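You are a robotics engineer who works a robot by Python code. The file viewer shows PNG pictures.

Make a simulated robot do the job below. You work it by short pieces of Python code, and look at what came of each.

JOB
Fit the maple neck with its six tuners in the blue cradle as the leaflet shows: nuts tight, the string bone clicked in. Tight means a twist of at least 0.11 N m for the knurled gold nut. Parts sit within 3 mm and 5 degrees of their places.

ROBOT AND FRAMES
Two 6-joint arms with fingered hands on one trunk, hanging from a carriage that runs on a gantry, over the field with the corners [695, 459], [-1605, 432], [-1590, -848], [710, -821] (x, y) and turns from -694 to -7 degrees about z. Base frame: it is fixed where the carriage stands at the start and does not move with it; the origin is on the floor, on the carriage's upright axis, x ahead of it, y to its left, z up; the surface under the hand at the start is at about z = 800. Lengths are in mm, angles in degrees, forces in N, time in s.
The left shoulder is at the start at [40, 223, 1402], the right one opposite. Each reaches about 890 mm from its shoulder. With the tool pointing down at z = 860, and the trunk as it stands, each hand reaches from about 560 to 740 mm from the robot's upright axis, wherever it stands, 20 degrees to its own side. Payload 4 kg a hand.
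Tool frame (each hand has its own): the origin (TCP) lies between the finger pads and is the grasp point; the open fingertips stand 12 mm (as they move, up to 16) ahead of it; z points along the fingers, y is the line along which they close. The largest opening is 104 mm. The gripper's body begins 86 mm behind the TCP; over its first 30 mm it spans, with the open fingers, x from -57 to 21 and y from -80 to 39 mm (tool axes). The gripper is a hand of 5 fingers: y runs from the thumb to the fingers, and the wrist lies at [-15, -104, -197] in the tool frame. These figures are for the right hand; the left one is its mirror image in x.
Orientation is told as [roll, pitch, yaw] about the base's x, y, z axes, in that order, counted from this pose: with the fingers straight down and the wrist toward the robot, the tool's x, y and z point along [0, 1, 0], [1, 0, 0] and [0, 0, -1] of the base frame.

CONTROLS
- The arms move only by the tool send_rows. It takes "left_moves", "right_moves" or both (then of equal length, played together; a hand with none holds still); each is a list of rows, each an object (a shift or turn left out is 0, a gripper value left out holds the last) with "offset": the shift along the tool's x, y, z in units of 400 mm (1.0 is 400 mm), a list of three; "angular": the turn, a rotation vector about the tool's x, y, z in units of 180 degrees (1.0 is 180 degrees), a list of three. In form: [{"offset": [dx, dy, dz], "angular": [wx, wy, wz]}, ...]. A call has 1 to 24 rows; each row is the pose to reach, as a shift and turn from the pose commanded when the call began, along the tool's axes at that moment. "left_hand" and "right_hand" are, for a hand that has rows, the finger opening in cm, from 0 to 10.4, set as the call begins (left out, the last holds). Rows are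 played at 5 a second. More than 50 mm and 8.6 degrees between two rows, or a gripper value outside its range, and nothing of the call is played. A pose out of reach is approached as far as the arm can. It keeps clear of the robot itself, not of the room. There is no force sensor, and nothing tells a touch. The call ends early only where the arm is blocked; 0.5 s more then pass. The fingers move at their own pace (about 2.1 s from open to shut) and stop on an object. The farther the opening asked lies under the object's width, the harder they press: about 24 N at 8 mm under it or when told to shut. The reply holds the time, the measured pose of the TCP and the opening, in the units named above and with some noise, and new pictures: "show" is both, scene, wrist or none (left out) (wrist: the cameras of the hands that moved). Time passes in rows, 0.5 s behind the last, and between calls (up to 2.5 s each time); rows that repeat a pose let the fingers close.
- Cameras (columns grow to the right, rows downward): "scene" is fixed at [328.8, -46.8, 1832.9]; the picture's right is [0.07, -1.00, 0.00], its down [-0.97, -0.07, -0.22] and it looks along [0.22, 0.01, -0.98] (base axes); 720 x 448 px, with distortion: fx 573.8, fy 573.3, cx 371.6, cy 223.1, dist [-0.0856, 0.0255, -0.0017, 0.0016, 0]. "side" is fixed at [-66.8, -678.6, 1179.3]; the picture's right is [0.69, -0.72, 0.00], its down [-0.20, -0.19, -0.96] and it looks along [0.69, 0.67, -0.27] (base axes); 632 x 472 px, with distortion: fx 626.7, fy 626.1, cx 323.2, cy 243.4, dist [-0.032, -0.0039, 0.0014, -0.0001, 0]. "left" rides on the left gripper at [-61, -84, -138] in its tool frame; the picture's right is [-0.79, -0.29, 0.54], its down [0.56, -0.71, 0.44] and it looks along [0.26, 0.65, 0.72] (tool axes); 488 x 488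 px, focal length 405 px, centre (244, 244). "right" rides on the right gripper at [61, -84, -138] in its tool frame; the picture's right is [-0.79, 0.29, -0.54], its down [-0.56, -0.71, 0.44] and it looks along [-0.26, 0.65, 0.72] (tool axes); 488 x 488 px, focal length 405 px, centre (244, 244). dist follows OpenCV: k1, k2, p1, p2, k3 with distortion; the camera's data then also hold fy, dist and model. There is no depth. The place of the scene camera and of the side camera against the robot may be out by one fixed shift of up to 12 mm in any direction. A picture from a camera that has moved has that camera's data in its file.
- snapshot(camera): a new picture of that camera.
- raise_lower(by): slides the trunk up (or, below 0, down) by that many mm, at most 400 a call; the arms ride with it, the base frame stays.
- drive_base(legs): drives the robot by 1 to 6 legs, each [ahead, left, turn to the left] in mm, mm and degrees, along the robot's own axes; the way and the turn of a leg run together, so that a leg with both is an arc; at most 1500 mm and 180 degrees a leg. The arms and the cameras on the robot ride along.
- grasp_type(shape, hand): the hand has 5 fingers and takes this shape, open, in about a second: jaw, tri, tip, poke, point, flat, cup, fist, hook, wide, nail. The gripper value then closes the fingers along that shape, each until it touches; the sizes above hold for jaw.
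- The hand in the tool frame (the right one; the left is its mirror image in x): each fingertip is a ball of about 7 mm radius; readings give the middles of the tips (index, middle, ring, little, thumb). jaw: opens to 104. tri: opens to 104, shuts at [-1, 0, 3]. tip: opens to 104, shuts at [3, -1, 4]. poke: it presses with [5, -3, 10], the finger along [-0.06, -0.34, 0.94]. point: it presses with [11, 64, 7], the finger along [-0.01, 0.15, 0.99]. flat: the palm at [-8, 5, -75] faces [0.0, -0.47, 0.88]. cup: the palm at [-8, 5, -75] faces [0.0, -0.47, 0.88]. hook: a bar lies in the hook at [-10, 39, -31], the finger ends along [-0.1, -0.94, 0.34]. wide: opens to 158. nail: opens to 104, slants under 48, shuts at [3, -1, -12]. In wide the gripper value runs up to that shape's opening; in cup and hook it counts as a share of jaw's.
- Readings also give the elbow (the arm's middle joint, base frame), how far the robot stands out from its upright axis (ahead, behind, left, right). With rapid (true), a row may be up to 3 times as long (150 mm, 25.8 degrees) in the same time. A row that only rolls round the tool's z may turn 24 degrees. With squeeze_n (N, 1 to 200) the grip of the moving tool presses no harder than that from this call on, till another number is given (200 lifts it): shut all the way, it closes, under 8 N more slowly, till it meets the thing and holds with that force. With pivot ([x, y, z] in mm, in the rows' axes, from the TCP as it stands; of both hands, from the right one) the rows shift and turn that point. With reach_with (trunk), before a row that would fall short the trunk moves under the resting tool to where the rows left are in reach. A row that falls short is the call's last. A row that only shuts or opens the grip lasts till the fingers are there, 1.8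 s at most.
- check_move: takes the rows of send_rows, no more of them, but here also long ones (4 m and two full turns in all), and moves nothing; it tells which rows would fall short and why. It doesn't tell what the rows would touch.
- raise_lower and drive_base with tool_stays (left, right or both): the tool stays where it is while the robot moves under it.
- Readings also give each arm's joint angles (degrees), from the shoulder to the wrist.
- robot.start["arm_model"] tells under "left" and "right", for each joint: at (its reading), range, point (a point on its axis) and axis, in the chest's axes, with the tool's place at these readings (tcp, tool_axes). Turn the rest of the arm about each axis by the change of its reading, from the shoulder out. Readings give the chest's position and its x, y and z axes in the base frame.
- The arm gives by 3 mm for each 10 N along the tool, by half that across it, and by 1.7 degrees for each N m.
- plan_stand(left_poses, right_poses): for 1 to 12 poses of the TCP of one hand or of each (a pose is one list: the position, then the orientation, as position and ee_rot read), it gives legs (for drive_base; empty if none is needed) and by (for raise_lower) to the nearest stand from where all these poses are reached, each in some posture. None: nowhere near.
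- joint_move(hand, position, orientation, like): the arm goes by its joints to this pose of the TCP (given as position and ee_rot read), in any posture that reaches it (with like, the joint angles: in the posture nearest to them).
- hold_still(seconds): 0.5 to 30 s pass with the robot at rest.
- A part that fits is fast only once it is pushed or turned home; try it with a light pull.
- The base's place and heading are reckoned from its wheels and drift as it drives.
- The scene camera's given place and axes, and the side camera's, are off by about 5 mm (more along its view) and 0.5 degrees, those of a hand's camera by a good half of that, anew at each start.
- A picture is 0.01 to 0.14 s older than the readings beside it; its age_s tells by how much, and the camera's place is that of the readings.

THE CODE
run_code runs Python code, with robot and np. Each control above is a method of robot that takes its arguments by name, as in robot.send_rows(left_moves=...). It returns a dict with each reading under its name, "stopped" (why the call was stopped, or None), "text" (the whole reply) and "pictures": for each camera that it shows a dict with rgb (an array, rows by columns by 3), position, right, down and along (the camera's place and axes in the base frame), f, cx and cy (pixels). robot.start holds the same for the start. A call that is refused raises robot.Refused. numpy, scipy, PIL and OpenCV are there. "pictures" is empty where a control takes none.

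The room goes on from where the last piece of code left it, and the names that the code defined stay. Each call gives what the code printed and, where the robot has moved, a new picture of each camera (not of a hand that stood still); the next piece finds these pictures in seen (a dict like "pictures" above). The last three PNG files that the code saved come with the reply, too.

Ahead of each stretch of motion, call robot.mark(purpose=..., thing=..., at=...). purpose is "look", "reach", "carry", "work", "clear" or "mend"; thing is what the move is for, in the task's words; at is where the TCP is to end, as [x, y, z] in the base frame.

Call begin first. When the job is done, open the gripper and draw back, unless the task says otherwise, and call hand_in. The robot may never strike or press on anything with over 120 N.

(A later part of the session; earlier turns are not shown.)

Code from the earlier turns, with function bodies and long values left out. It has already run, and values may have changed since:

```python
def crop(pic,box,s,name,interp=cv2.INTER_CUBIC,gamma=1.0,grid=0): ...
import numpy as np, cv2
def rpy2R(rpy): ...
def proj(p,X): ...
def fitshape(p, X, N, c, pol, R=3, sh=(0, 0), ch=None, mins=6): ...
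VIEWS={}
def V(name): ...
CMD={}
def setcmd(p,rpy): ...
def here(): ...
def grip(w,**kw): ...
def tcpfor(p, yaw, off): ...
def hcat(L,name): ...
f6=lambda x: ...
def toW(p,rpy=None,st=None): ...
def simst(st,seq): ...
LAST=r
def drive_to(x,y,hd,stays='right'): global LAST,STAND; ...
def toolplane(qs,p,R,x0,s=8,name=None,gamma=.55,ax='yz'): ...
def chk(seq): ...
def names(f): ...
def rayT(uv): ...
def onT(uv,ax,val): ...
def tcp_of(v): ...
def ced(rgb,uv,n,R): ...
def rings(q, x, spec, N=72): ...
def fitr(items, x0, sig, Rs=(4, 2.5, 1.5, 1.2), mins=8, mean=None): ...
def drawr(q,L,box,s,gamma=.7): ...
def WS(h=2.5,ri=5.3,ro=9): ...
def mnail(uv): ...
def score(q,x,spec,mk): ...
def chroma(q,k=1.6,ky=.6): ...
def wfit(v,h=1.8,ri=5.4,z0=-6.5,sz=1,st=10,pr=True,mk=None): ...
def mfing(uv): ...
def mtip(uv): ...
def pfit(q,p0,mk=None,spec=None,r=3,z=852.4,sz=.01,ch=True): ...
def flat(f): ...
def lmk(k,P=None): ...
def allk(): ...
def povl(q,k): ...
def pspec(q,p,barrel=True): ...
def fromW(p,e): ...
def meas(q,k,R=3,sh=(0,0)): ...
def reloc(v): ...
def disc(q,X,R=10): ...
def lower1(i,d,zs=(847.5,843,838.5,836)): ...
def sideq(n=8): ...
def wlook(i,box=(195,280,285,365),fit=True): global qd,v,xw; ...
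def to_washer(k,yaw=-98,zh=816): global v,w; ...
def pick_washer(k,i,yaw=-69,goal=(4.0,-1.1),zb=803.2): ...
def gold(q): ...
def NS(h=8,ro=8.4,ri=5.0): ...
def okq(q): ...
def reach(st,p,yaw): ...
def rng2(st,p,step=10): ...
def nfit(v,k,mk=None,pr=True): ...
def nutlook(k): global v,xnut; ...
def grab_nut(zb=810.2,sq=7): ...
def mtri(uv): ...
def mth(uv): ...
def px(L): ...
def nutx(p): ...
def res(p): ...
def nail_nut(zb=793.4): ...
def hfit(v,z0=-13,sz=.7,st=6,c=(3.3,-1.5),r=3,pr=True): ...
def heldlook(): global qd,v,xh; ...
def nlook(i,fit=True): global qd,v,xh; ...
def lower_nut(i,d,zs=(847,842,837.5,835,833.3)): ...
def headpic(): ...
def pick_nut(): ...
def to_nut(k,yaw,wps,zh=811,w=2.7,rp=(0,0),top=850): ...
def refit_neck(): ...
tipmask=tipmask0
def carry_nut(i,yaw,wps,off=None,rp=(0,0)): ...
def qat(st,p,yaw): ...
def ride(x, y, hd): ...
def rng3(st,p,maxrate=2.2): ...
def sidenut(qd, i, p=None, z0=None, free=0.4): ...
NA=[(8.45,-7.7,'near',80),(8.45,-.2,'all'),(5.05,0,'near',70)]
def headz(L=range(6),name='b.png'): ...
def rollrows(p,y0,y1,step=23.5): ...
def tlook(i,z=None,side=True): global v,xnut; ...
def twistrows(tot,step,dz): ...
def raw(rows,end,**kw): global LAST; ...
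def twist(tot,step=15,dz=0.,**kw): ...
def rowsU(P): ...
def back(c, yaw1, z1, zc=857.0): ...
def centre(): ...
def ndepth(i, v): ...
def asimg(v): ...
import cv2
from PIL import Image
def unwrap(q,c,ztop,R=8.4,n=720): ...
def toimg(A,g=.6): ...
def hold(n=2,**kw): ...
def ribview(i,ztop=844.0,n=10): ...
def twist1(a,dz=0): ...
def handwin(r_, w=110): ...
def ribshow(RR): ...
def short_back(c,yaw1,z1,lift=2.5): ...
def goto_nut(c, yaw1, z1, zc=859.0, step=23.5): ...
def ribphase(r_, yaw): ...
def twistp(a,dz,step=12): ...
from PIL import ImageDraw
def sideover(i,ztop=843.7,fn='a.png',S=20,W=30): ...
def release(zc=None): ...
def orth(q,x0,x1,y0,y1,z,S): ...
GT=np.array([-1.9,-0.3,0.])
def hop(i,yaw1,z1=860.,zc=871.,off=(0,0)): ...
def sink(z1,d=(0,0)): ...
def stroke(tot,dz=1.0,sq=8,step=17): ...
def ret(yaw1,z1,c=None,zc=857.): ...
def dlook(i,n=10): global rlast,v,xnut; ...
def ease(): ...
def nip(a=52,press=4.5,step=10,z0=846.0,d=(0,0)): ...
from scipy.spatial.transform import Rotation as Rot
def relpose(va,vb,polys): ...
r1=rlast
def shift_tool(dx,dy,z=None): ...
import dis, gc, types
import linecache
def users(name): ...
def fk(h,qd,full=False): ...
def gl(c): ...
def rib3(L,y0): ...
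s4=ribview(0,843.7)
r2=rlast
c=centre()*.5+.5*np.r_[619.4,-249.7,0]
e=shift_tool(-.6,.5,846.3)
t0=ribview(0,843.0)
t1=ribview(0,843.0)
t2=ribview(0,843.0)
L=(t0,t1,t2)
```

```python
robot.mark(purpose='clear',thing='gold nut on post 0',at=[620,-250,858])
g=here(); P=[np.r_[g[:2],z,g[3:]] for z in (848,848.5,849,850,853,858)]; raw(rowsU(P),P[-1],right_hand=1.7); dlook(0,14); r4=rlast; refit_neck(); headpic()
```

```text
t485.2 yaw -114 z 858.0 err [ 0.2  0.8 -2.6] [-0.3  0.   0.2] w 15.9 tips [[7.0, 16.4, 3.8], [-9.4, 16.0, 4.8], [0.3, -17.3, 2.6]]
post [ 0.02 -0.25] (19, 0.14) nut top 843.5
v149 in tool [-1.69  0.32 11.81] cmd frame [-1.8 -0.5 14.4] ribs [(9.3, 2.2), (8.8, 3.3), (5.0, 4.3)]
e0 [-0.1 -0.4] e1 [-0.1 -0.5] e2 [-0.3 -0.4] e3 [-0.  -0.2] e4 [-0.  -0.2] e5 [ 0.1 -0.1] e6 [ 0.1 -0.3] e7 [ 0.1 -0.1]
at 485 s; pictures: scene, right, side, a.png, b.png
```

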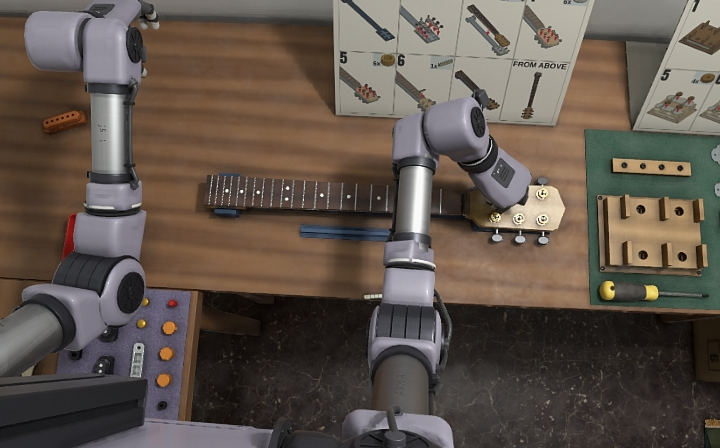

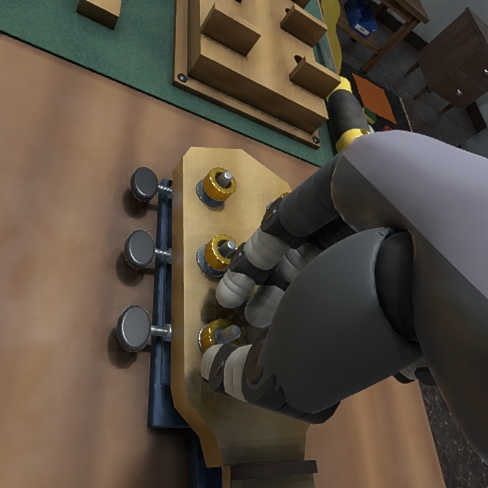

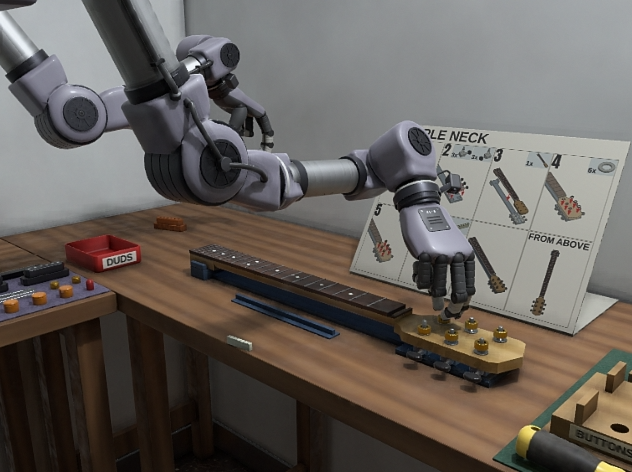

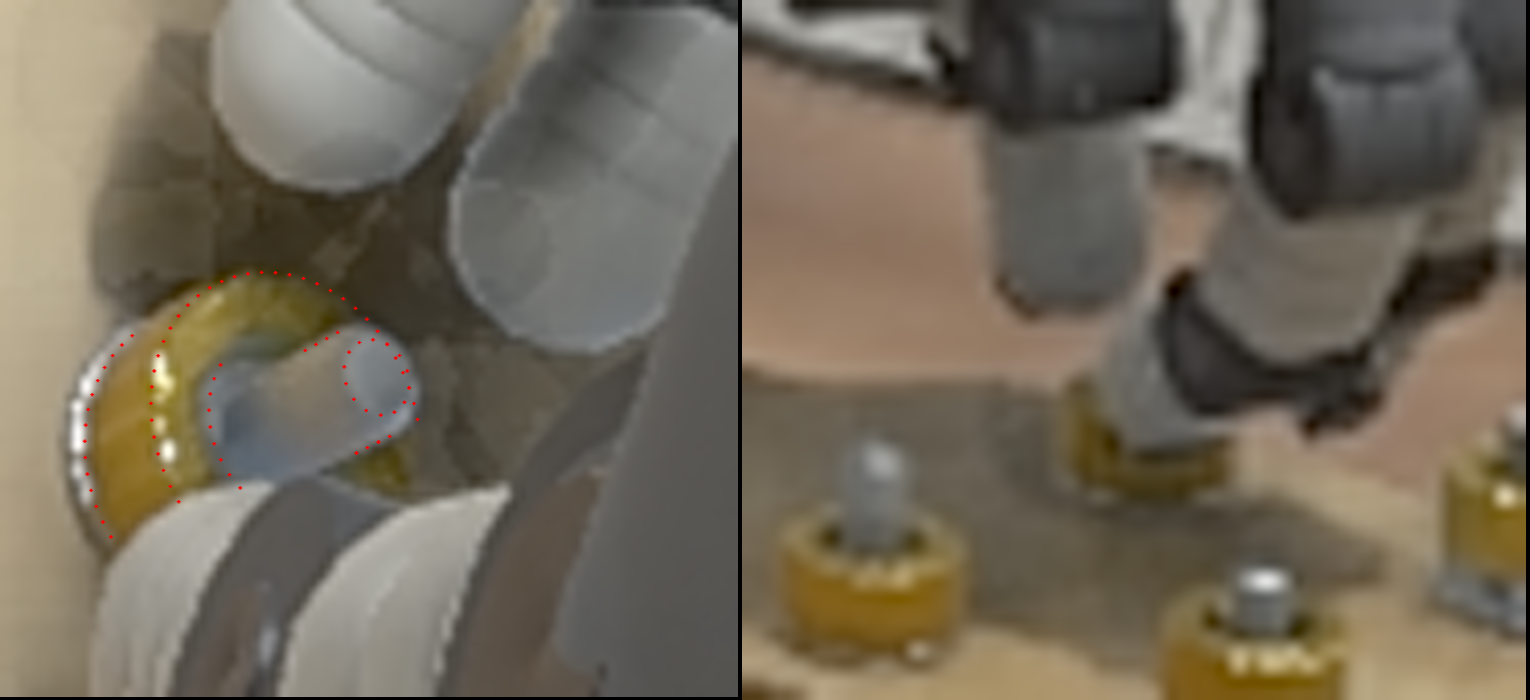

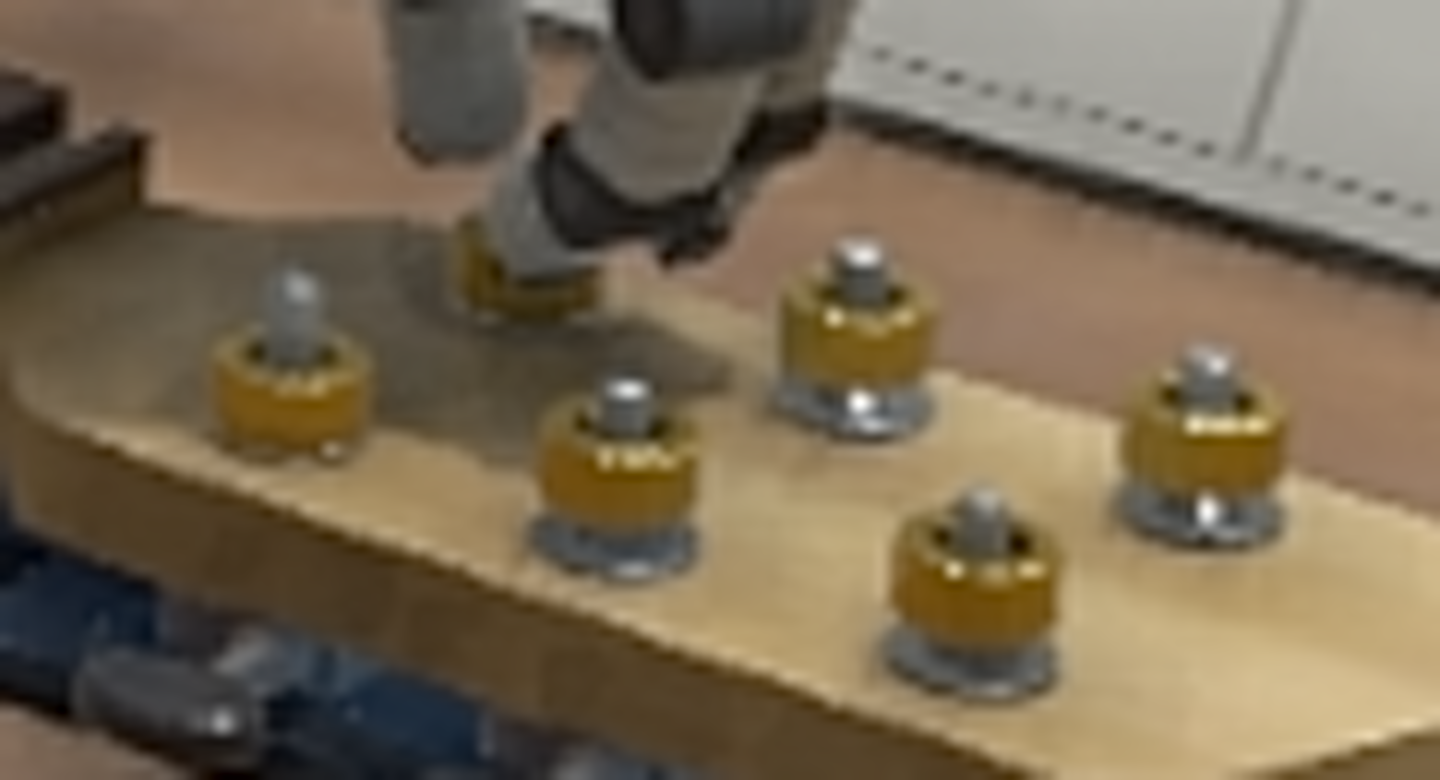

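```python
import matplotlib; matplotlib.use('Agg')
import matplotlib.pyplot as plt
```

```text
Traceback (most recent call last):
  File "code230", line 1, in <module>
    import matplotlib; matplotlib.use('Agg')
    ^^^^^^^^^^^^^^^^^
ModuleNotFoundError: No module named 'matplotlib'
at 485 s; pictures: none, as the robot has not moved
```

```python
def wallstrip(v_,i,z0=843.5):
    q=V(v_); X=lmk('q%d'%i)
    xp,sd,e1=pfit(q,X,None,[('side',3,-1.2,-4.5),(2.0,0,'all'),(3,-.8,'far',70)],r=2,z=X[2])
    d=q['position'][:2]-xp[:2]; a0=np.arctan2(d[1],d[0]); im=np.asarray(q['rgb']).astype(np.float32); zs=np.arange(858,828,-.05); acc=0
    th=a0+np.radians(np.arange(-40,0.1,2))
    for t_ in th:
        P=np.c_[np.full(len(zs),xp[0]+8.25*np.cos(t_)),np.full(len(zs),xp[1]+8.25*np.sin(t_)),zs]; u=proj(q,P).astype(np.float32); acc=acc+cv2.remap(im,u[None,:,0],u[None,:,1],cv2.INTER_CUBIC)[0]
    acc/=len(th); return zs,acc
def edges(zs,acc):
    s=acc.sum(1); hue=(acc[:,0]-acc[:,1])/s; sat=(acc[:,0]-acc[:,2])/s
    from scipy.ndimage import gaussian_filter1d as gf
    dh=gf(hue,5,order=1); ds=gf(sat,5,order=1); m1=(zs<849)&(zs>841.5); zt=zs[m1][np.argmax(dh[m1])]; m2=(zs<zt-5.5)&(zs>zt-9.5); zb=zs[m2][np.argmin(ds[m2])]
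    return round(zt,2),round(zb,2),round(zt-zb,2)
S=[]
for v_,i in [('v111',3),('v112',3),('v113',3),('v114',3),('v119',3),('v122',3),('v123',3),('v127',3),('v130',3),('v132',0),('v133',0),('v134',0),('v135',0),('v136',0),('v138',0),('v144',0),('v145',0),('v149',0)]:
    try:
        zs,acc=wallstrip(v_,i); print(v_,i,round(VIEWS[v_]['cmd'][5]),edges(zs,acc)); S.append(np.repeat((acc/acc[250:450].mean())[:,None],60,1))
    except Exception as ex: print(v_,ex)
im=toimg(np.hstack(S)[120:560],.7).resize((60*len(S),880)); d=ImageDraw.Draw(im)
for z in range(832,852,2): y_=(858-z)*40-240; d.line([0,y_,8,y_],fill='red'); d.text((10,y_-5),str(z),fill='red')
im.save('a.png')
```

```text
v111 3 105 (np.float64(845.6), np.float64(838.1), np.float64(7.5))
v112 3 105 (np.float64(848.7), np.float64(839.2), np.float64(9.5))
v113 3 105 (np.float64(843.3), np.float64(836.25), np.float64(7.05))
v114 3 105 (np.float64(843.25), np.float64(836.25), np.float64(7.0))
v119 3 -7 (np.float64(842.85), np.float64(836.1), np.float64(6.75))
v122 3 -37 (np.float64(842.75), np.float64(835.65), np.float64(7.1))
v123 3 -5 (np.float64(843.1), np.float64(836.05), np.float64(7.05))
v127 3 55 (np.float64(842.9), np.float64(835.75), np.float64(7.15))
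v130 3 0 (np.float64(842.6), np.float64(835.65), np.float64(6.95))
v132 0 105 (np.float64(846.95), np.float64(838.9), np.float64(8.05))
v133 0 105 (np.float64(848.6), np.float64(839.8), np.float64(8.8))
v134 0 105 (np.float64(848.75), np.float64(840.2), np.float64(8.55))
v135 0 105 (np.float64(843.25), np.float64(836.0), np.float64(7.25))
v136 0 5 (np.float64(843.1), np.float64(835.95), np.float64(7.15))
v138 0 -47 (np.float64(843.0), np.float64(836.0), np.float64(7.0))
v144 0 -127 (np.float64(842.55), np.float64(835.5), np.float64(7.05))
v145 0 105 (np.float64(842.55), np.float64(835.2), np.float64(7.35))
v149 0 -114 (np.float64(843.05), np.float64(835.95), np.float64(7.1))
at 485 s; pictures: a.png
```

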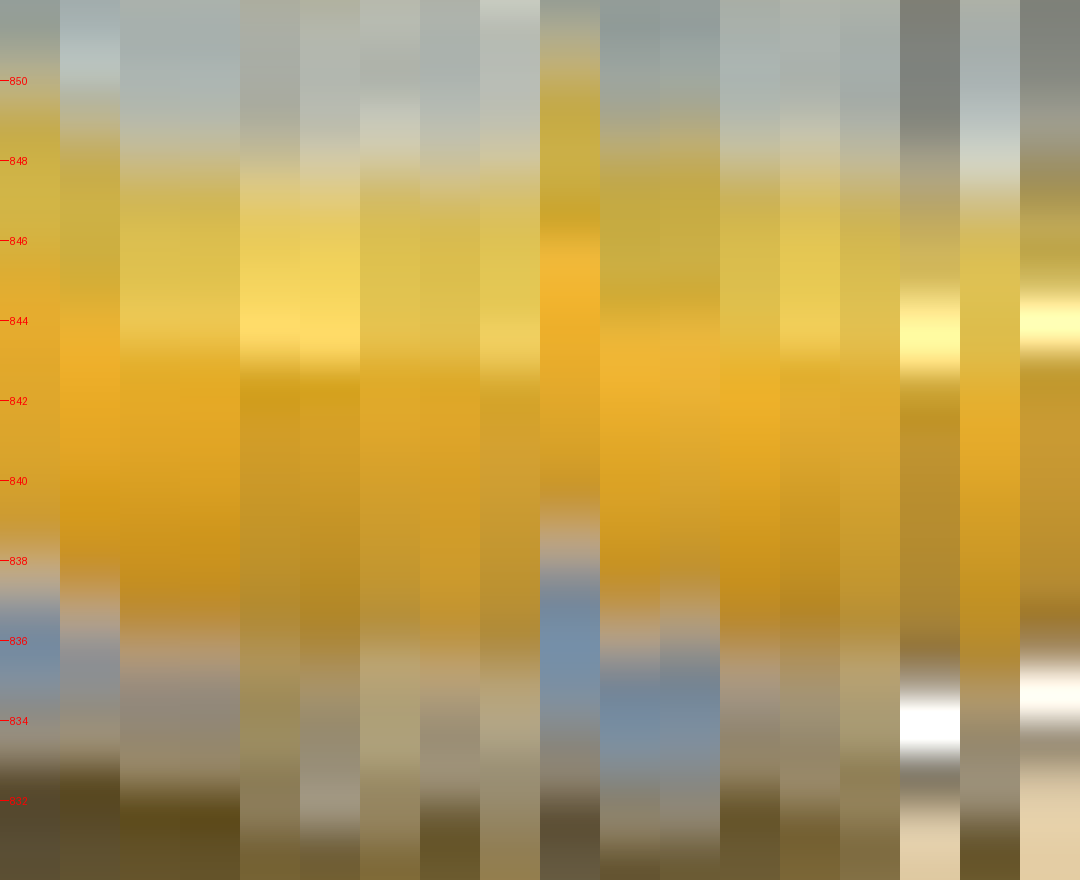

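```python
def nutcentre(v_,i,zt):
    q=V(v_); mk=tipmask(v_); X=lmk('q%d'%i); qg=gold(q); qg['rgb'][...,1]*=3*70/np.asarray(q['rgb'])[300:360,200:250].mean(); C=[]
    for dx in np.arange(-4,4.1,.5):
        for dy in np.arange(-4,4.1,.5):
            x=np.r_[X[:2]+[dx,dy],zt,0,0,0]; C.append((score(qg,x,NA,mk),x))
    x,sd,e=fitr([(qg,NA,mk)],max(C,key=lambda c:c[0])[1],[3,3,.01,.01,.01,1],Rs=(2.5,1.5,1.2),mins=6); return x
def boreview(v_,i,zt=843.8,S=16):
    q=V(v_); x=nutcentre(v_,i,zt); d=x[:2]-q['position'][:2]; d/=np.linalg.norm(d); n_=np.array([d[1],-d[0]])
    a,b=np.meshgrid(np.arange(15,-9,-1/S),np.arange(-9,9,1/S),indexing='ij'); P=np.c_[x[0]+a.ravel()*d[0]+b.ravel()*n_[0],x[1]+a.ravel()*d[1]+b.ravel()*n_[1],np.full(a.size,zt)]
    u=proj(q,P).astype(np.float32); im=cv2.remap(np.asarray(q['rgb']).astype(np.float32),u[:,0].reshape(a.shape),u[:,1].reshape(a.shape),cv2.INTER_CUBIC); im=im/np.percentile(im,90)
    pic=Image.fromarray((np.clip(im/1.25,0,1)**.8*255).astype(np.uint8)); dd=ImageDraw.Draw(pic); dd.text((3,3),v_+' n%d'%i,fill='red')
    for k in range(-8,15,2): dd.line([0,(15-k)*S,10,(15-k)*S],fill='red'); dd.line([9*S-4,(15-k)*S,9*S+4,(15-k)*S],fill='red')
    return np.array(pic)
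R1=[boreview(v_,0) for v_ in ('v134','v135','v136','v138','v145')]; R2=[boreview(v_,3) for v_ in ('v112','v114','v119','v127','v130')]; R3=[boreview(v_,0) for v_ in ('v132','v133','v144','v149')]
Image.fromarray(np.vstack([np.hstack(R1),np.hstack(R2),np.hstack(R3+[boreview('v123',3)])])).save('a.png')
```

```text
at 485 s; pictures: a.png
```

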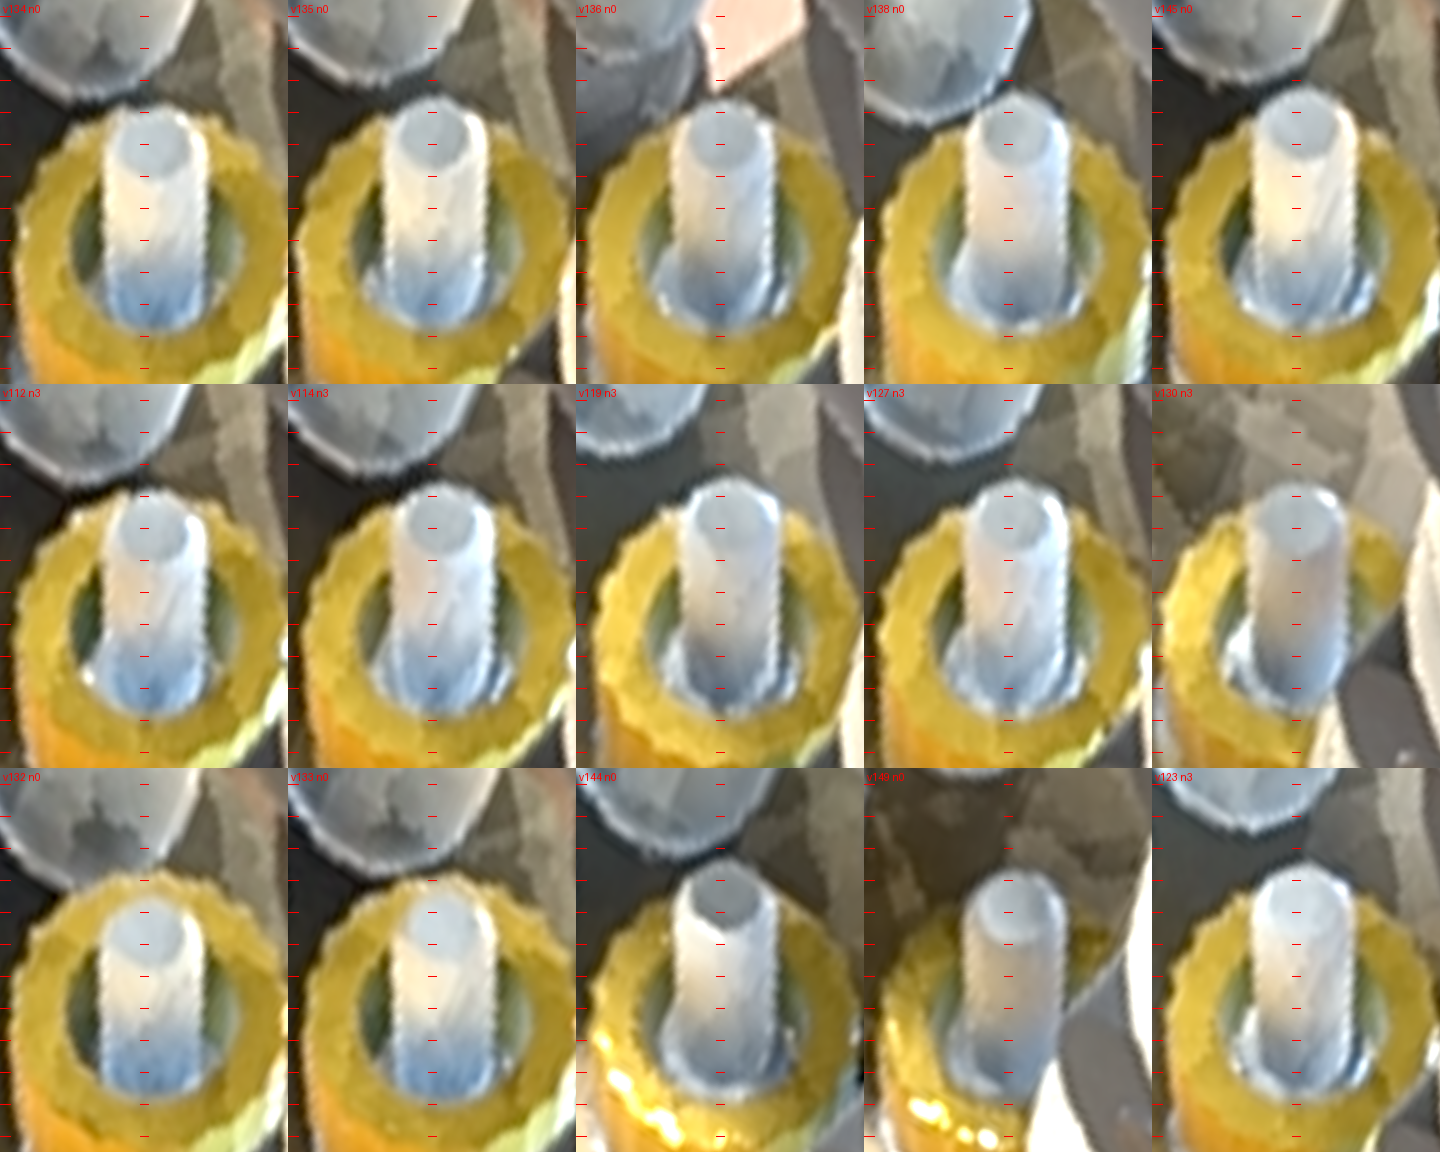

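```python
robot.mark(purpose='work',thing='gold nut on post 0',at=[618.5,-248.5,846.3])
g=here(); c=g[:3]+rpy2R(g[3:])@np.array([-1.8,-.5,0]); c[:2]=.5*c[:2]+.5*np.array([619.4,-249.7]); print(c)
def goto_nut(c,yaw1,z1,zc=859.,step=23.5,**kw):
    g=here(); p1=tcpfor(np.r_[c[:2],0],yaw1,GT)[:2]; sg=np.sign(yaw1-g[5]); P=[np.r_[(g[:2]+c[:2])/2,zc,0,0,g[5]+sg*8]]; pm=P[0][:2]
    n=int(np.ceil(abs(yaw1-sg*11-P[-1][5])/step)); P+=[np.r_[pm,zc,0,0,y] for y in np.linspace(P[-1][5],yaw1-sg*11,n+1)[1:]]
    P+=[np.r_[p1,zc-2,0,0,yaw1-sg*3],np.r_[p1,(zc+z1)/2-2,0,0,yaw1],np.r_[p1,z1,0,0,yaw1]]
    return raw(rowsU(P),P[-1],**kw)
goto_nut(c,40,846.5,right_hand=2.2); dlook(0,14); u0=rlast
Image.fromarray(np.hstack([boreview(v_,0) for v_ in ('v135','v138','v145',u0[0])]+[boreview('v127',3)])).save('b.png')
```

```text
[ 619.35 -249.55  858.  ]
t487.8 yaw 40 z 846.5 err [ 0.9 -1.7 -0.3] [0.  0.2 0.1] w 20.5 tips [[6.3, 18.9, 4.4], [-9.2, 18.1, 3.6], [-1.0, -19.3, 3.3]]
Traceback (most recent call last):
  File "code233", line 8, in <module>
    goto_nut(c,40,846.5,right_hand=2.2); dlook(0,14); u0=rlast
                                         ~~~~~^^^^^^
  File "code215", line 3, in dlook
    v=look(n,R=4,show=False,sig=(.6,.1)); locate(v); q=V(v); xnut,xp,mk=ndepth(i,v); X=lmk('q%d'%i)
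  File "code119", line 22, in meas
    return meas1(q,k,R,sh)
  File "code115", line 24, in meas
    Xc,N=circ(X,3.0); f=fitshape(q,Xc,N,X,-1,min(R+1,max(1.5,2.5*q['f']/c[2])),sh)
                        ~~~~~~~~^^^^^^^^^^^^^^^^^^^^^^^^^^^^^^^^^^^^^^^^^^^^^^^^^^
TypeError: edges() takes 2 positional arguments but 6 were given
at 488 s; pictures: scene, right, side
```

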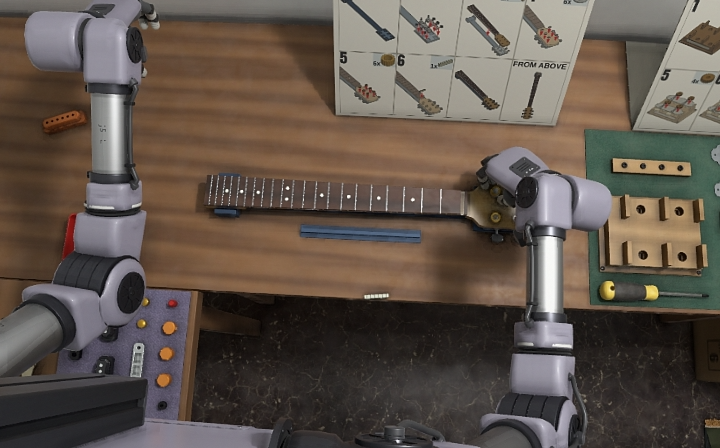

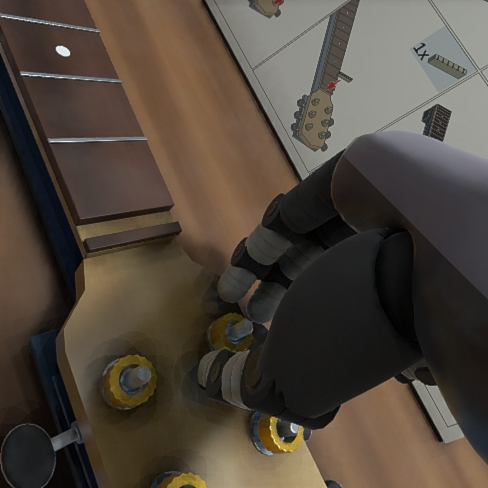

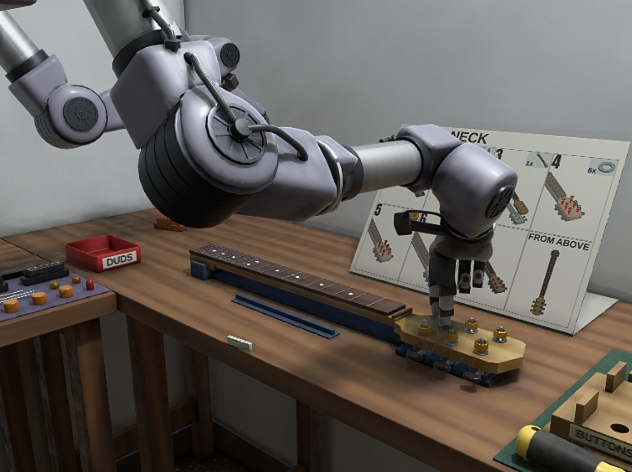

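```python
hits=[]
for k in range(1,236):
    src=''.join(linecache.getlines('code%d'%k))
    for nm in ('edges','unwrap','fk'):
        if 'def %s('%nm in src: hits.append((k,nm))
print(hits, users('edges'))
k=[h[0] for h in hits if h[1]=='edges' and h[0]<200]
if k:
    src=''.join(linecache.getlines('code%d'%k[-1])); i=src.index('def edges('); print(src[i:i+1500])
else: dis.dis(fitshape)
```

```text
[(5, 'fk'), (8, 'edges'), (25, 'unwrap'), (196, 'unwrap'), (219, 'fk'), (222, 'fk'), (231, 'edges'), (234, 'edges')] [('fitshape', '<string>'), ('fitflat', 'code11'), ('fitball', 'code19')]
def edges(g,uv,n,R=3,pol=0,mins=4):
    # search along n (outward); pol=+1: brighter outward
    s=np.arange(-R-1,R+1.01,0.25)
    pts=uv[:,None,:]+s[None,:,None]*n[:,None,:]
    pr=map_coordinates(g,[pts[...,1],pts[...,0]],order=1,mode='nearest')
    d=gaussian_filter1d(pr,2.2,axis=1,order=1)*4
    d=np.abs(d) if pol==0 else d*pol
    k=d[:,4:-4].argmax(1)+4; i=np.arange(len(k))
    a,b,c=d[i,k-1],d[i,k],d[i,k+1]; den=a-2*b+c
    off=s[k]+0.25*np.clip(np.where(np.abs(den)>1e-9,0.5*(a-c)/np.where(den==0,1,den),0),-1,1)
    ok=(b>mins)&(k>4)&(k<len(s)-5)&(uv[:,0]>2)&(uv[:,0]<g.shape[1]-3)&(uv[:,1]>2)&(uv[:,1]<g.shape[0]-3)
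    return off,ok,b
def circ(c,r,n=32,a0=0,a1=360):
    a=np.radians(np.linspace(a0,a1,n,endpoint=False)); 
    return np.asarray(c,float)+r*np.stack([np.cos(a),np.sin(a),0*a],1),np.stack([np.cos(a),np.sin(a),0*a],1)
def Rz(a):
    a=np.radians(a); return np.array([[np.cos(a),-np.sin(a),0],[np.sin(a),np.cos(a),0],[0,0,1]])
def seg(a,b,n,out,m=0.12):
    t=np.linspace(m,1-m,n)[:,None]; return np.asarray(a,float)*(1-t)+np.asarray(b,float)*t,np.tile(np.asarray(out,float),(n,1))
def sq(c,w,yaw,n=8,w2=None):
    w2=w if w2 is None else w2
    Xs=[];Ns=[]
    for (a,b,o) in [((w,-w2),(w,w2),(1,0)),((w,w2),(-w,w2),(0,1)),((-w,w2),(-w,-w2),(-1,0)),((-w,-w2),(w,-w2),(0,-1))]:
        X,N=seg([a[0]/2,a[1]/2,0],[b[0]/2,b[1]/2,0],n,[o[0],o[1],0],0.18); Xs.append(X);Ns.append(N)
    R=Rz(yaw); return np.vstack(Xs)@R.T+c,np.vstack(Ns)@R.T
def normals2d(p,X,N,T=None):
at 488 s; pictures: none, as the robot has not moved
```

```python
import ast
def restore(k,nm):
    src=''.join(linecache.getlines('code%d'%k)); node=[n_ for n_ in ast.parse(src).body if isinstance(n_,ast.FunctionDef) and n_.name==nm][-1]; exec(ast.get_source_segment(src,node),globals())
restore(8,'edges')
# which earlier function names have been defined anew in this stretch
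old={}
for k in range(1,236):
    try: tr=ast.parse(''.join(linecache.getlines('code%d'%k)))
    except Exception: continue
    for n_ in tr.body:
        if isinstance(n_,ast.FunctionDef): old.setdefault(n_.name,[]).append(k)
print({a:b for a,b in old.items() if min(b)<192 and max(b)>=192})
print([a for a in old if not callable(globals().get(a))])
dlook(0,14); u0=rlast
Image.fromarray(np.hstack([boreview(v_,0) for v_ in ('v135','v138','v145',u0[0])]+[boreview('v127',3)])).save('b.png')
```

```text
Traceback (most recent call last):
  File "code235", line 4, in <module>
    restore(8,'edges')
    ~~~~~~~^^^^^^^^^^^
  File "code235", line 3, in restore
    src=''.join(linecache.getlines('code%d'%k)); node=[n_ for n_ in ast.parse(src).body if isinstance(n_,ast.FunctionDef) and n_.name==nm][-1]; exec(ast.get_source_segment(src,node),globals())
                                                      ~~~~~~~~~~~~~~~~~~~~~~~~~~~~~~~~~~~~~~~~~~~~~~~~~~~~~~~~~~~~~~~~~~~~~~~~~~~~~~~~~~~~^^^^
IndexError: list index out of range
at 488 s; pictures: none, as the robot has not moved
```

```python
import re
src_=''.join(linecache.getlines('code8')); exec(src_[src_.index('def edges('):src_.index('def circ(')],globals())
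olddefs={}
for k_ in range(1,237):
    for nm_ in re.findall(r'(?m)^def (\w+)\(',''.join(linecache.getlines('code%d'%k_))): olddefs.setdefault(nm_,[]).append(k_)
print({a:b for a,b in olddefs.items() if min(b)<192 and max(b)>=192})
print([a for a in olddefs if not callable(globals().get(a))])
dlook(0,14); u0=rlast
Image.fromarray(np.hstack([boreview(v_,0) for v_ in ('v135','v138','v145',u0[0])]+[boreview('v127',3)])).save('b.png')
```

```text
{'fk': [5, 219, 222], 'edges': [8, 231], 'unwrap': [25, 196], 'dlook': [191, 215]}
['rd']
post [ 0.22 -0.  ] (22, 0.29) nut top 842.8
v151 in tool [-2.01 -0.2   2.75] cmd frame [-3.8 -0.6  3.1] ribs [(5.6, 2.7), (12.5, 0.5), (2.5, 2.5)]
at 488 s; pictures: a.png, b.png
```

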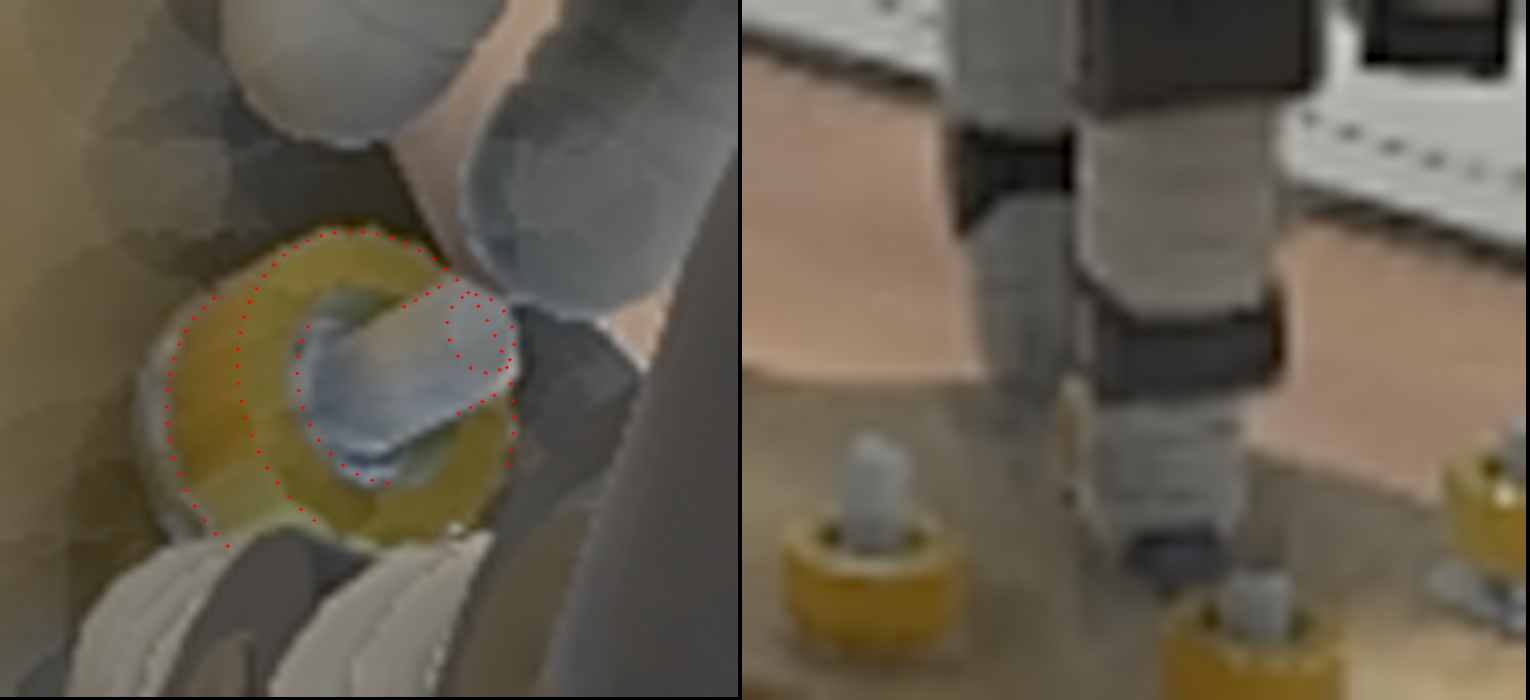

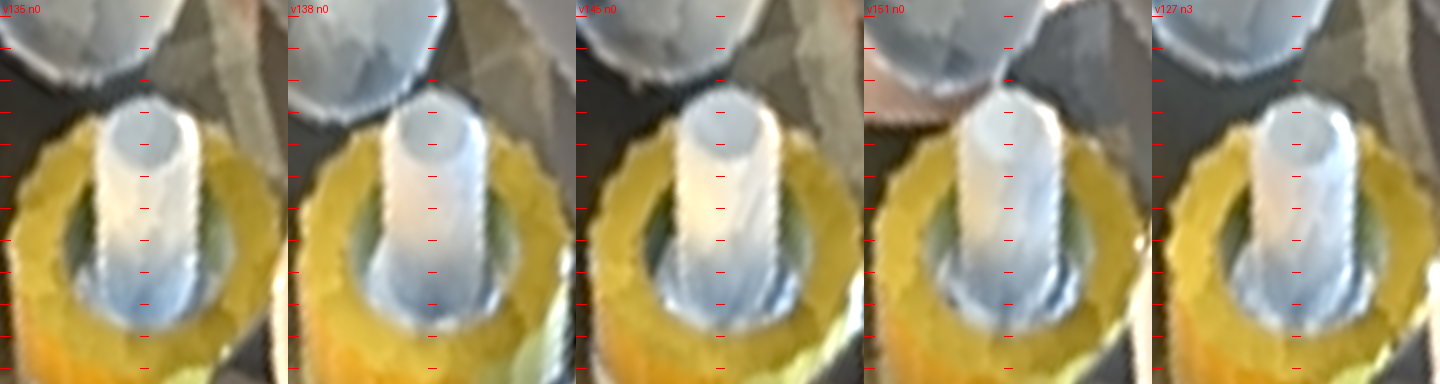

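```python
def tw(a,n,dz=0.):
    g=here(); c=g[:3]+rpy2R(g[3:])@GT; end=np.r_[tcpfor(c,g[5]-a,GT)-[0,0,dz],g[3:5],g[5]-a]
    return raw([{'offset':[0,0,dz/400],'angular':[0,0,float(a*(k+1)/n/180)]} for k in range(n)],end,pivot=[float(GT[0]),float(GT[1]),0])
e=shift_tool(-1.0,0,846.0); raw(rowsU([e]),e); grip(0.4,squeeze_n=24); hold(2); E=[ribview(0,843.2)]
for a_,n_,dz_ in ((12,4,1.5),(12,4,0),(12,2,0),(12,2,0)):
    tw(a_,n_,dz_); E.append(ribview(0,843.2)); print(ribphase(E[-1],here()[5]))
toimg(np.vstack([np.roll(a[2],-190,axis=1)[15:110,:240] for a in [u0]+E])).resize((1440,200*(len(E)+1)),Image.BICUBIC).save('a.png')
hcat([crop(V(r_[0]),(200,295,250,375),6,None,gamma=.6) for r_ in E],'b.png')
```

```text
t488.4 yaw 40 z 846.0 err [-0.8  0.7 -0.1] [0.  0.1 0.1] w 22.6 tips [[7.0, 18.1, 4.0], [-9.2, 18.1, 3.6], [0.5, -19.0, 2.6]]
t489.1 rows1 cmd [ 619.   -248.67  846.      0.      0.     40.  ] err [ 1.43 -1.6   0.7 ] [-0.06  0.08 -0.1 ] w 7.6 tips [[6.1, 12.0, 5.0], [-10.0, 11.2, 5.2], [-0.4, -15.7, 3.0]] chest [171.8, 155.7, 1387.9] m 53.0
t490.0 yaw 40 z 846.0 err [-0.7 -1.7  0.2] [ 0.   0.2 -0.1] w 5.6 tips [[5.9, 8.0, 4.1], [-9.6, 6.5, 2.9], [1.1, -8.4, 2.1]]
v152 post [ 0.69 -0.25] (21, 0.19) in tool [-1.4   1.72  2.6 ]
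t491.3 yaw 28 z 844.5 err [ 3.  -1.1  6.5] [0.1 0.  0.2] w 3.4 tips [[6.3, 5.7, 4.1], [-9.6, 6.5, 2.9], [1.2, -8.3, 2.8]]
v153 post [ 0.8  -1.36] (11, 0.29) in tool [-0.37 -1.59  6.16]
[(10.2, 1.1), (3.4, 0.6), (17.6, 0.6)]
t492.6 yaw 16 z 844.5 err [ 2.7 -1.5  6.4] [-0.1 -0.1  0.3] w 4.4 tips [[5.5, 4.5, 3.2], [-9.6, 6.5, 2.9], [-0.7, -8.2, 1.8]]
v154 post [ 0.27 -2.37] (16, 0.36) in tool [-1.07 -2.42  5.7 ]
[(15.4, 1.0), (16.4, 0.4), (9.9, 0.7)]
t493.5 yaw 4 z 844.5 err [ 1.8 -1.4  5.6] [-0.2 -0.2  0.3] w 5.2 tips [[5.9, 6.2, 2.5], [-9.8, 5.3, 3.4], [-1.5, -8.5, 1.5]]
v155 post [-1.72 -1.68] (9, 0.21) in tool [-0.6  -4.4   5.63]
[(9.5, 1.5), (0.0, 0.9), (6.7, 1.6)]
t494.4 yaw -8 z 844.5 err [ 2.6 -2.7  5.2] [-0.3 -0.1  0.1] w 4.1 tips [[5.9, 5.8, 3.7], [-10.5, 6.1, 2.7], [-2.7, -8.8, 2.1]]
v156 post [ 0.28 -2.38] (6, 0.42) in tool [-2.82 -3.14  8.04]
[(15.3, 0.1), (11.6, 0.4), (5.3, 0.7)]
at 494 s; pictures: scene, right, side, a.png, b.png
```

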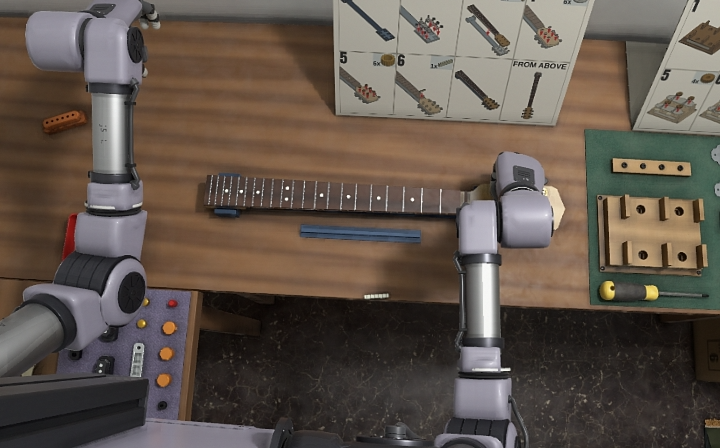

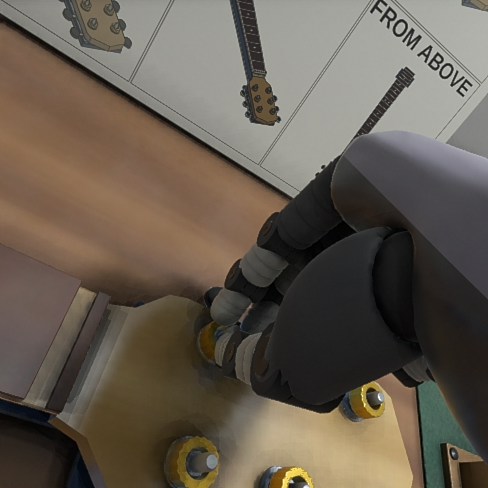

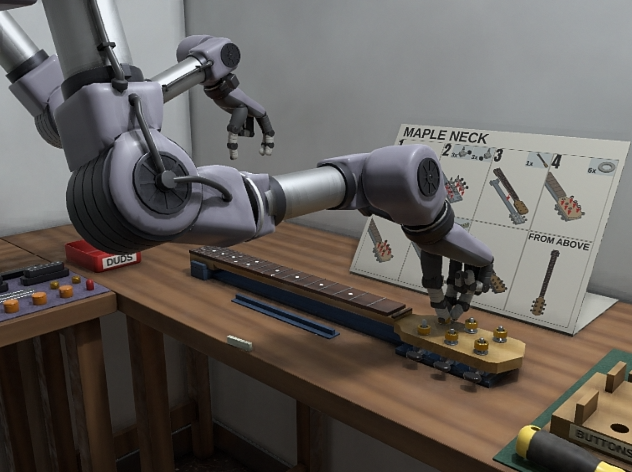

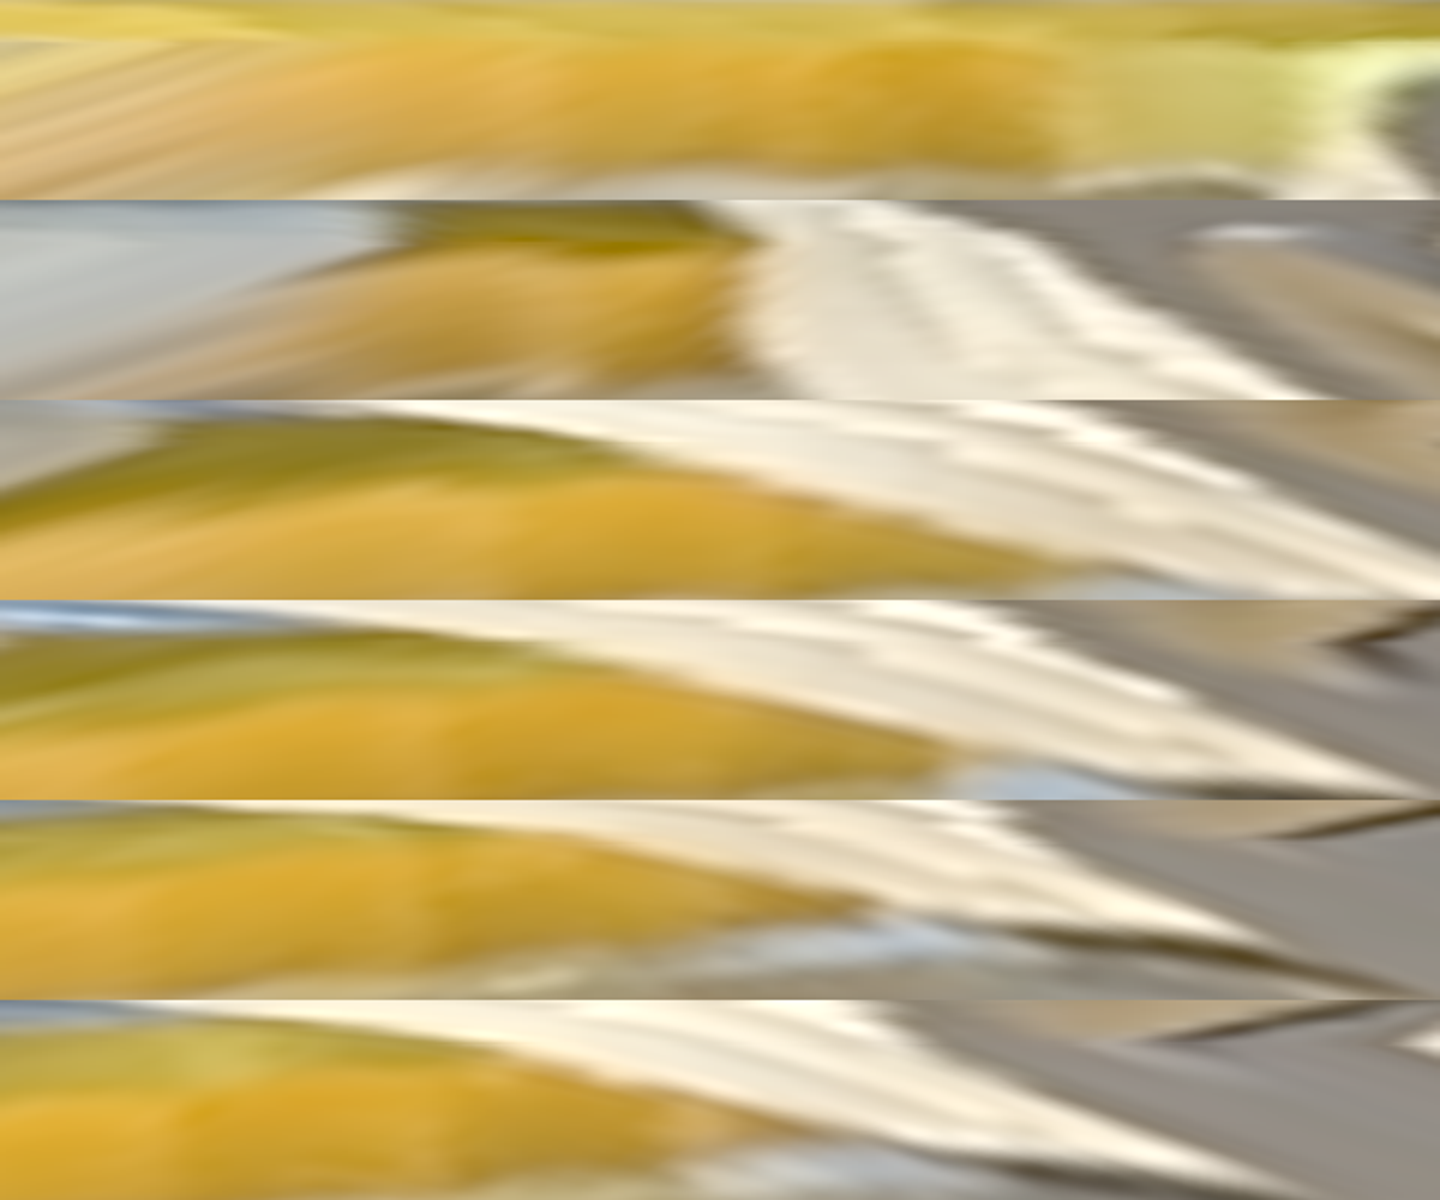

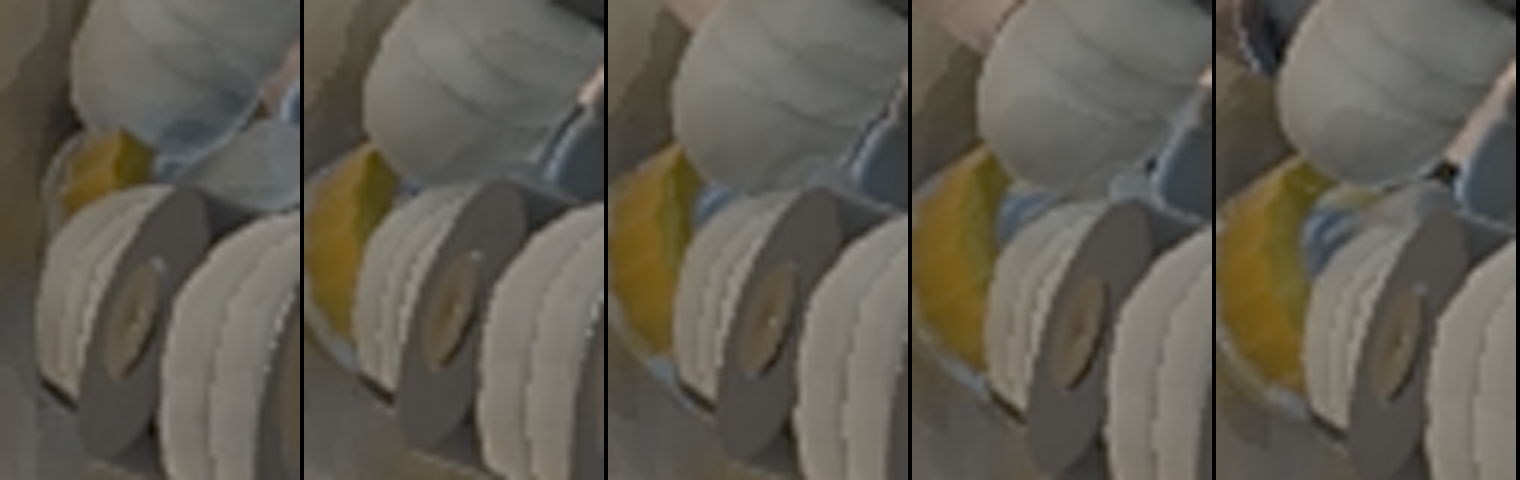

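```python
GC=np.array([-1.9,0.3,3.0]); TILT=6.
def tpose(c,yaw,z,tilt=None,off=(0,0)):
    rpy=np.array([0,TILT if tilt is None else tilt,yaw],float); p=np.r_[c[:2],0]-rpy2R(rpy)@(GC+[off[0],off[1],0]); return np.r_[p[:2],z,rpy]
def rowsR(P):
    g=here(); R=rpy2R(g[3:]); return [{'offset':[float(a) for a in R.T@(w[:3]-g[:3])/400],'angular':[float(a) for a in Rot.from_matrix(R.T@rpy2R(w[3:])).as_rotvec()/np.pi]} for w in P]
def raw(rows,end,lim=12,**kw):
    global LAST
    r=robot.send_rows(right_moves=rows,**kw); LAST=r; setcmd(end[:3],end[3:])
    e=toW(r['right_position'])-CMD['p']; er=np.array(r['right_ee_rot'])-CMD['rpy']; er[2]=(er[2]+180)%360-180; T=r['right_fingertips']; R=rpy2R(CMD['rpy'])
    print('t%.1f'%r['clock'],'yaw',round(end[5]),'z',round(end[2],1),'err(tool)',np.round(R.T@e*[1,1,-1],1),np.round(er,1),'w',r['right_gripper_width'],'tips',[T[k] for k in (0,1,4)],'tip z',[round(float((toW(r['right_position'])+R@np.array(T[k]))[2]),1) for k in (0,1,4)])
    if r['stopped'] or np.abs(e).max()>lim or abs(er[2])>4: print(r['text']); raise RuntimeError('stopped or short')
    return r
robot.mark(purpose='work',thing='gold nut on post 0',at=[618.5,-248.5,846.5])
c0=np.array([619.6,-249.9]); g=here(); za=toW(LAST['right_position'])[2]
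P=[np.r_[g[:2],z,g[3:]] for z in (za+.5,za+1,za+1.5,853)]
ys=np.linspace(g[5],45,8)[1:]; P+=[tpose(c0,y,z,t_) for y,z,t_ in zip(ys,(855,855,855,855,855,853,850),np.linspace(0,6,8)[1:])]+[tpose(c0,45,847.8)]
raw(rowsR(P),P[-1],right_hand=2.2); dlook(0,14); u1=rlast
```

```text
t497.9 yaw 45 z 847.8 err(tool) [-1.6  0.3 -1.3] [ 0.3 -0.2  0.1] w 22.2 tips [[6.9, 18.6, 3.7], [-10.5, 18.1, 3.9], [0.0, -18.0, 2.6]] tip z [840.9, 840.7, 845.8]
post [ 0.76 -0.21] (22, 0.22) nut top 842.7
v157 in tool [-2.    0.76  4.89] cmd frame [-3.6  1.1  6.2] ribs [(9.7, 2.6), (1.0, 0.3), (7.5, 1.5)]
at 498 s; pictures: scene, right, side, a.png
```

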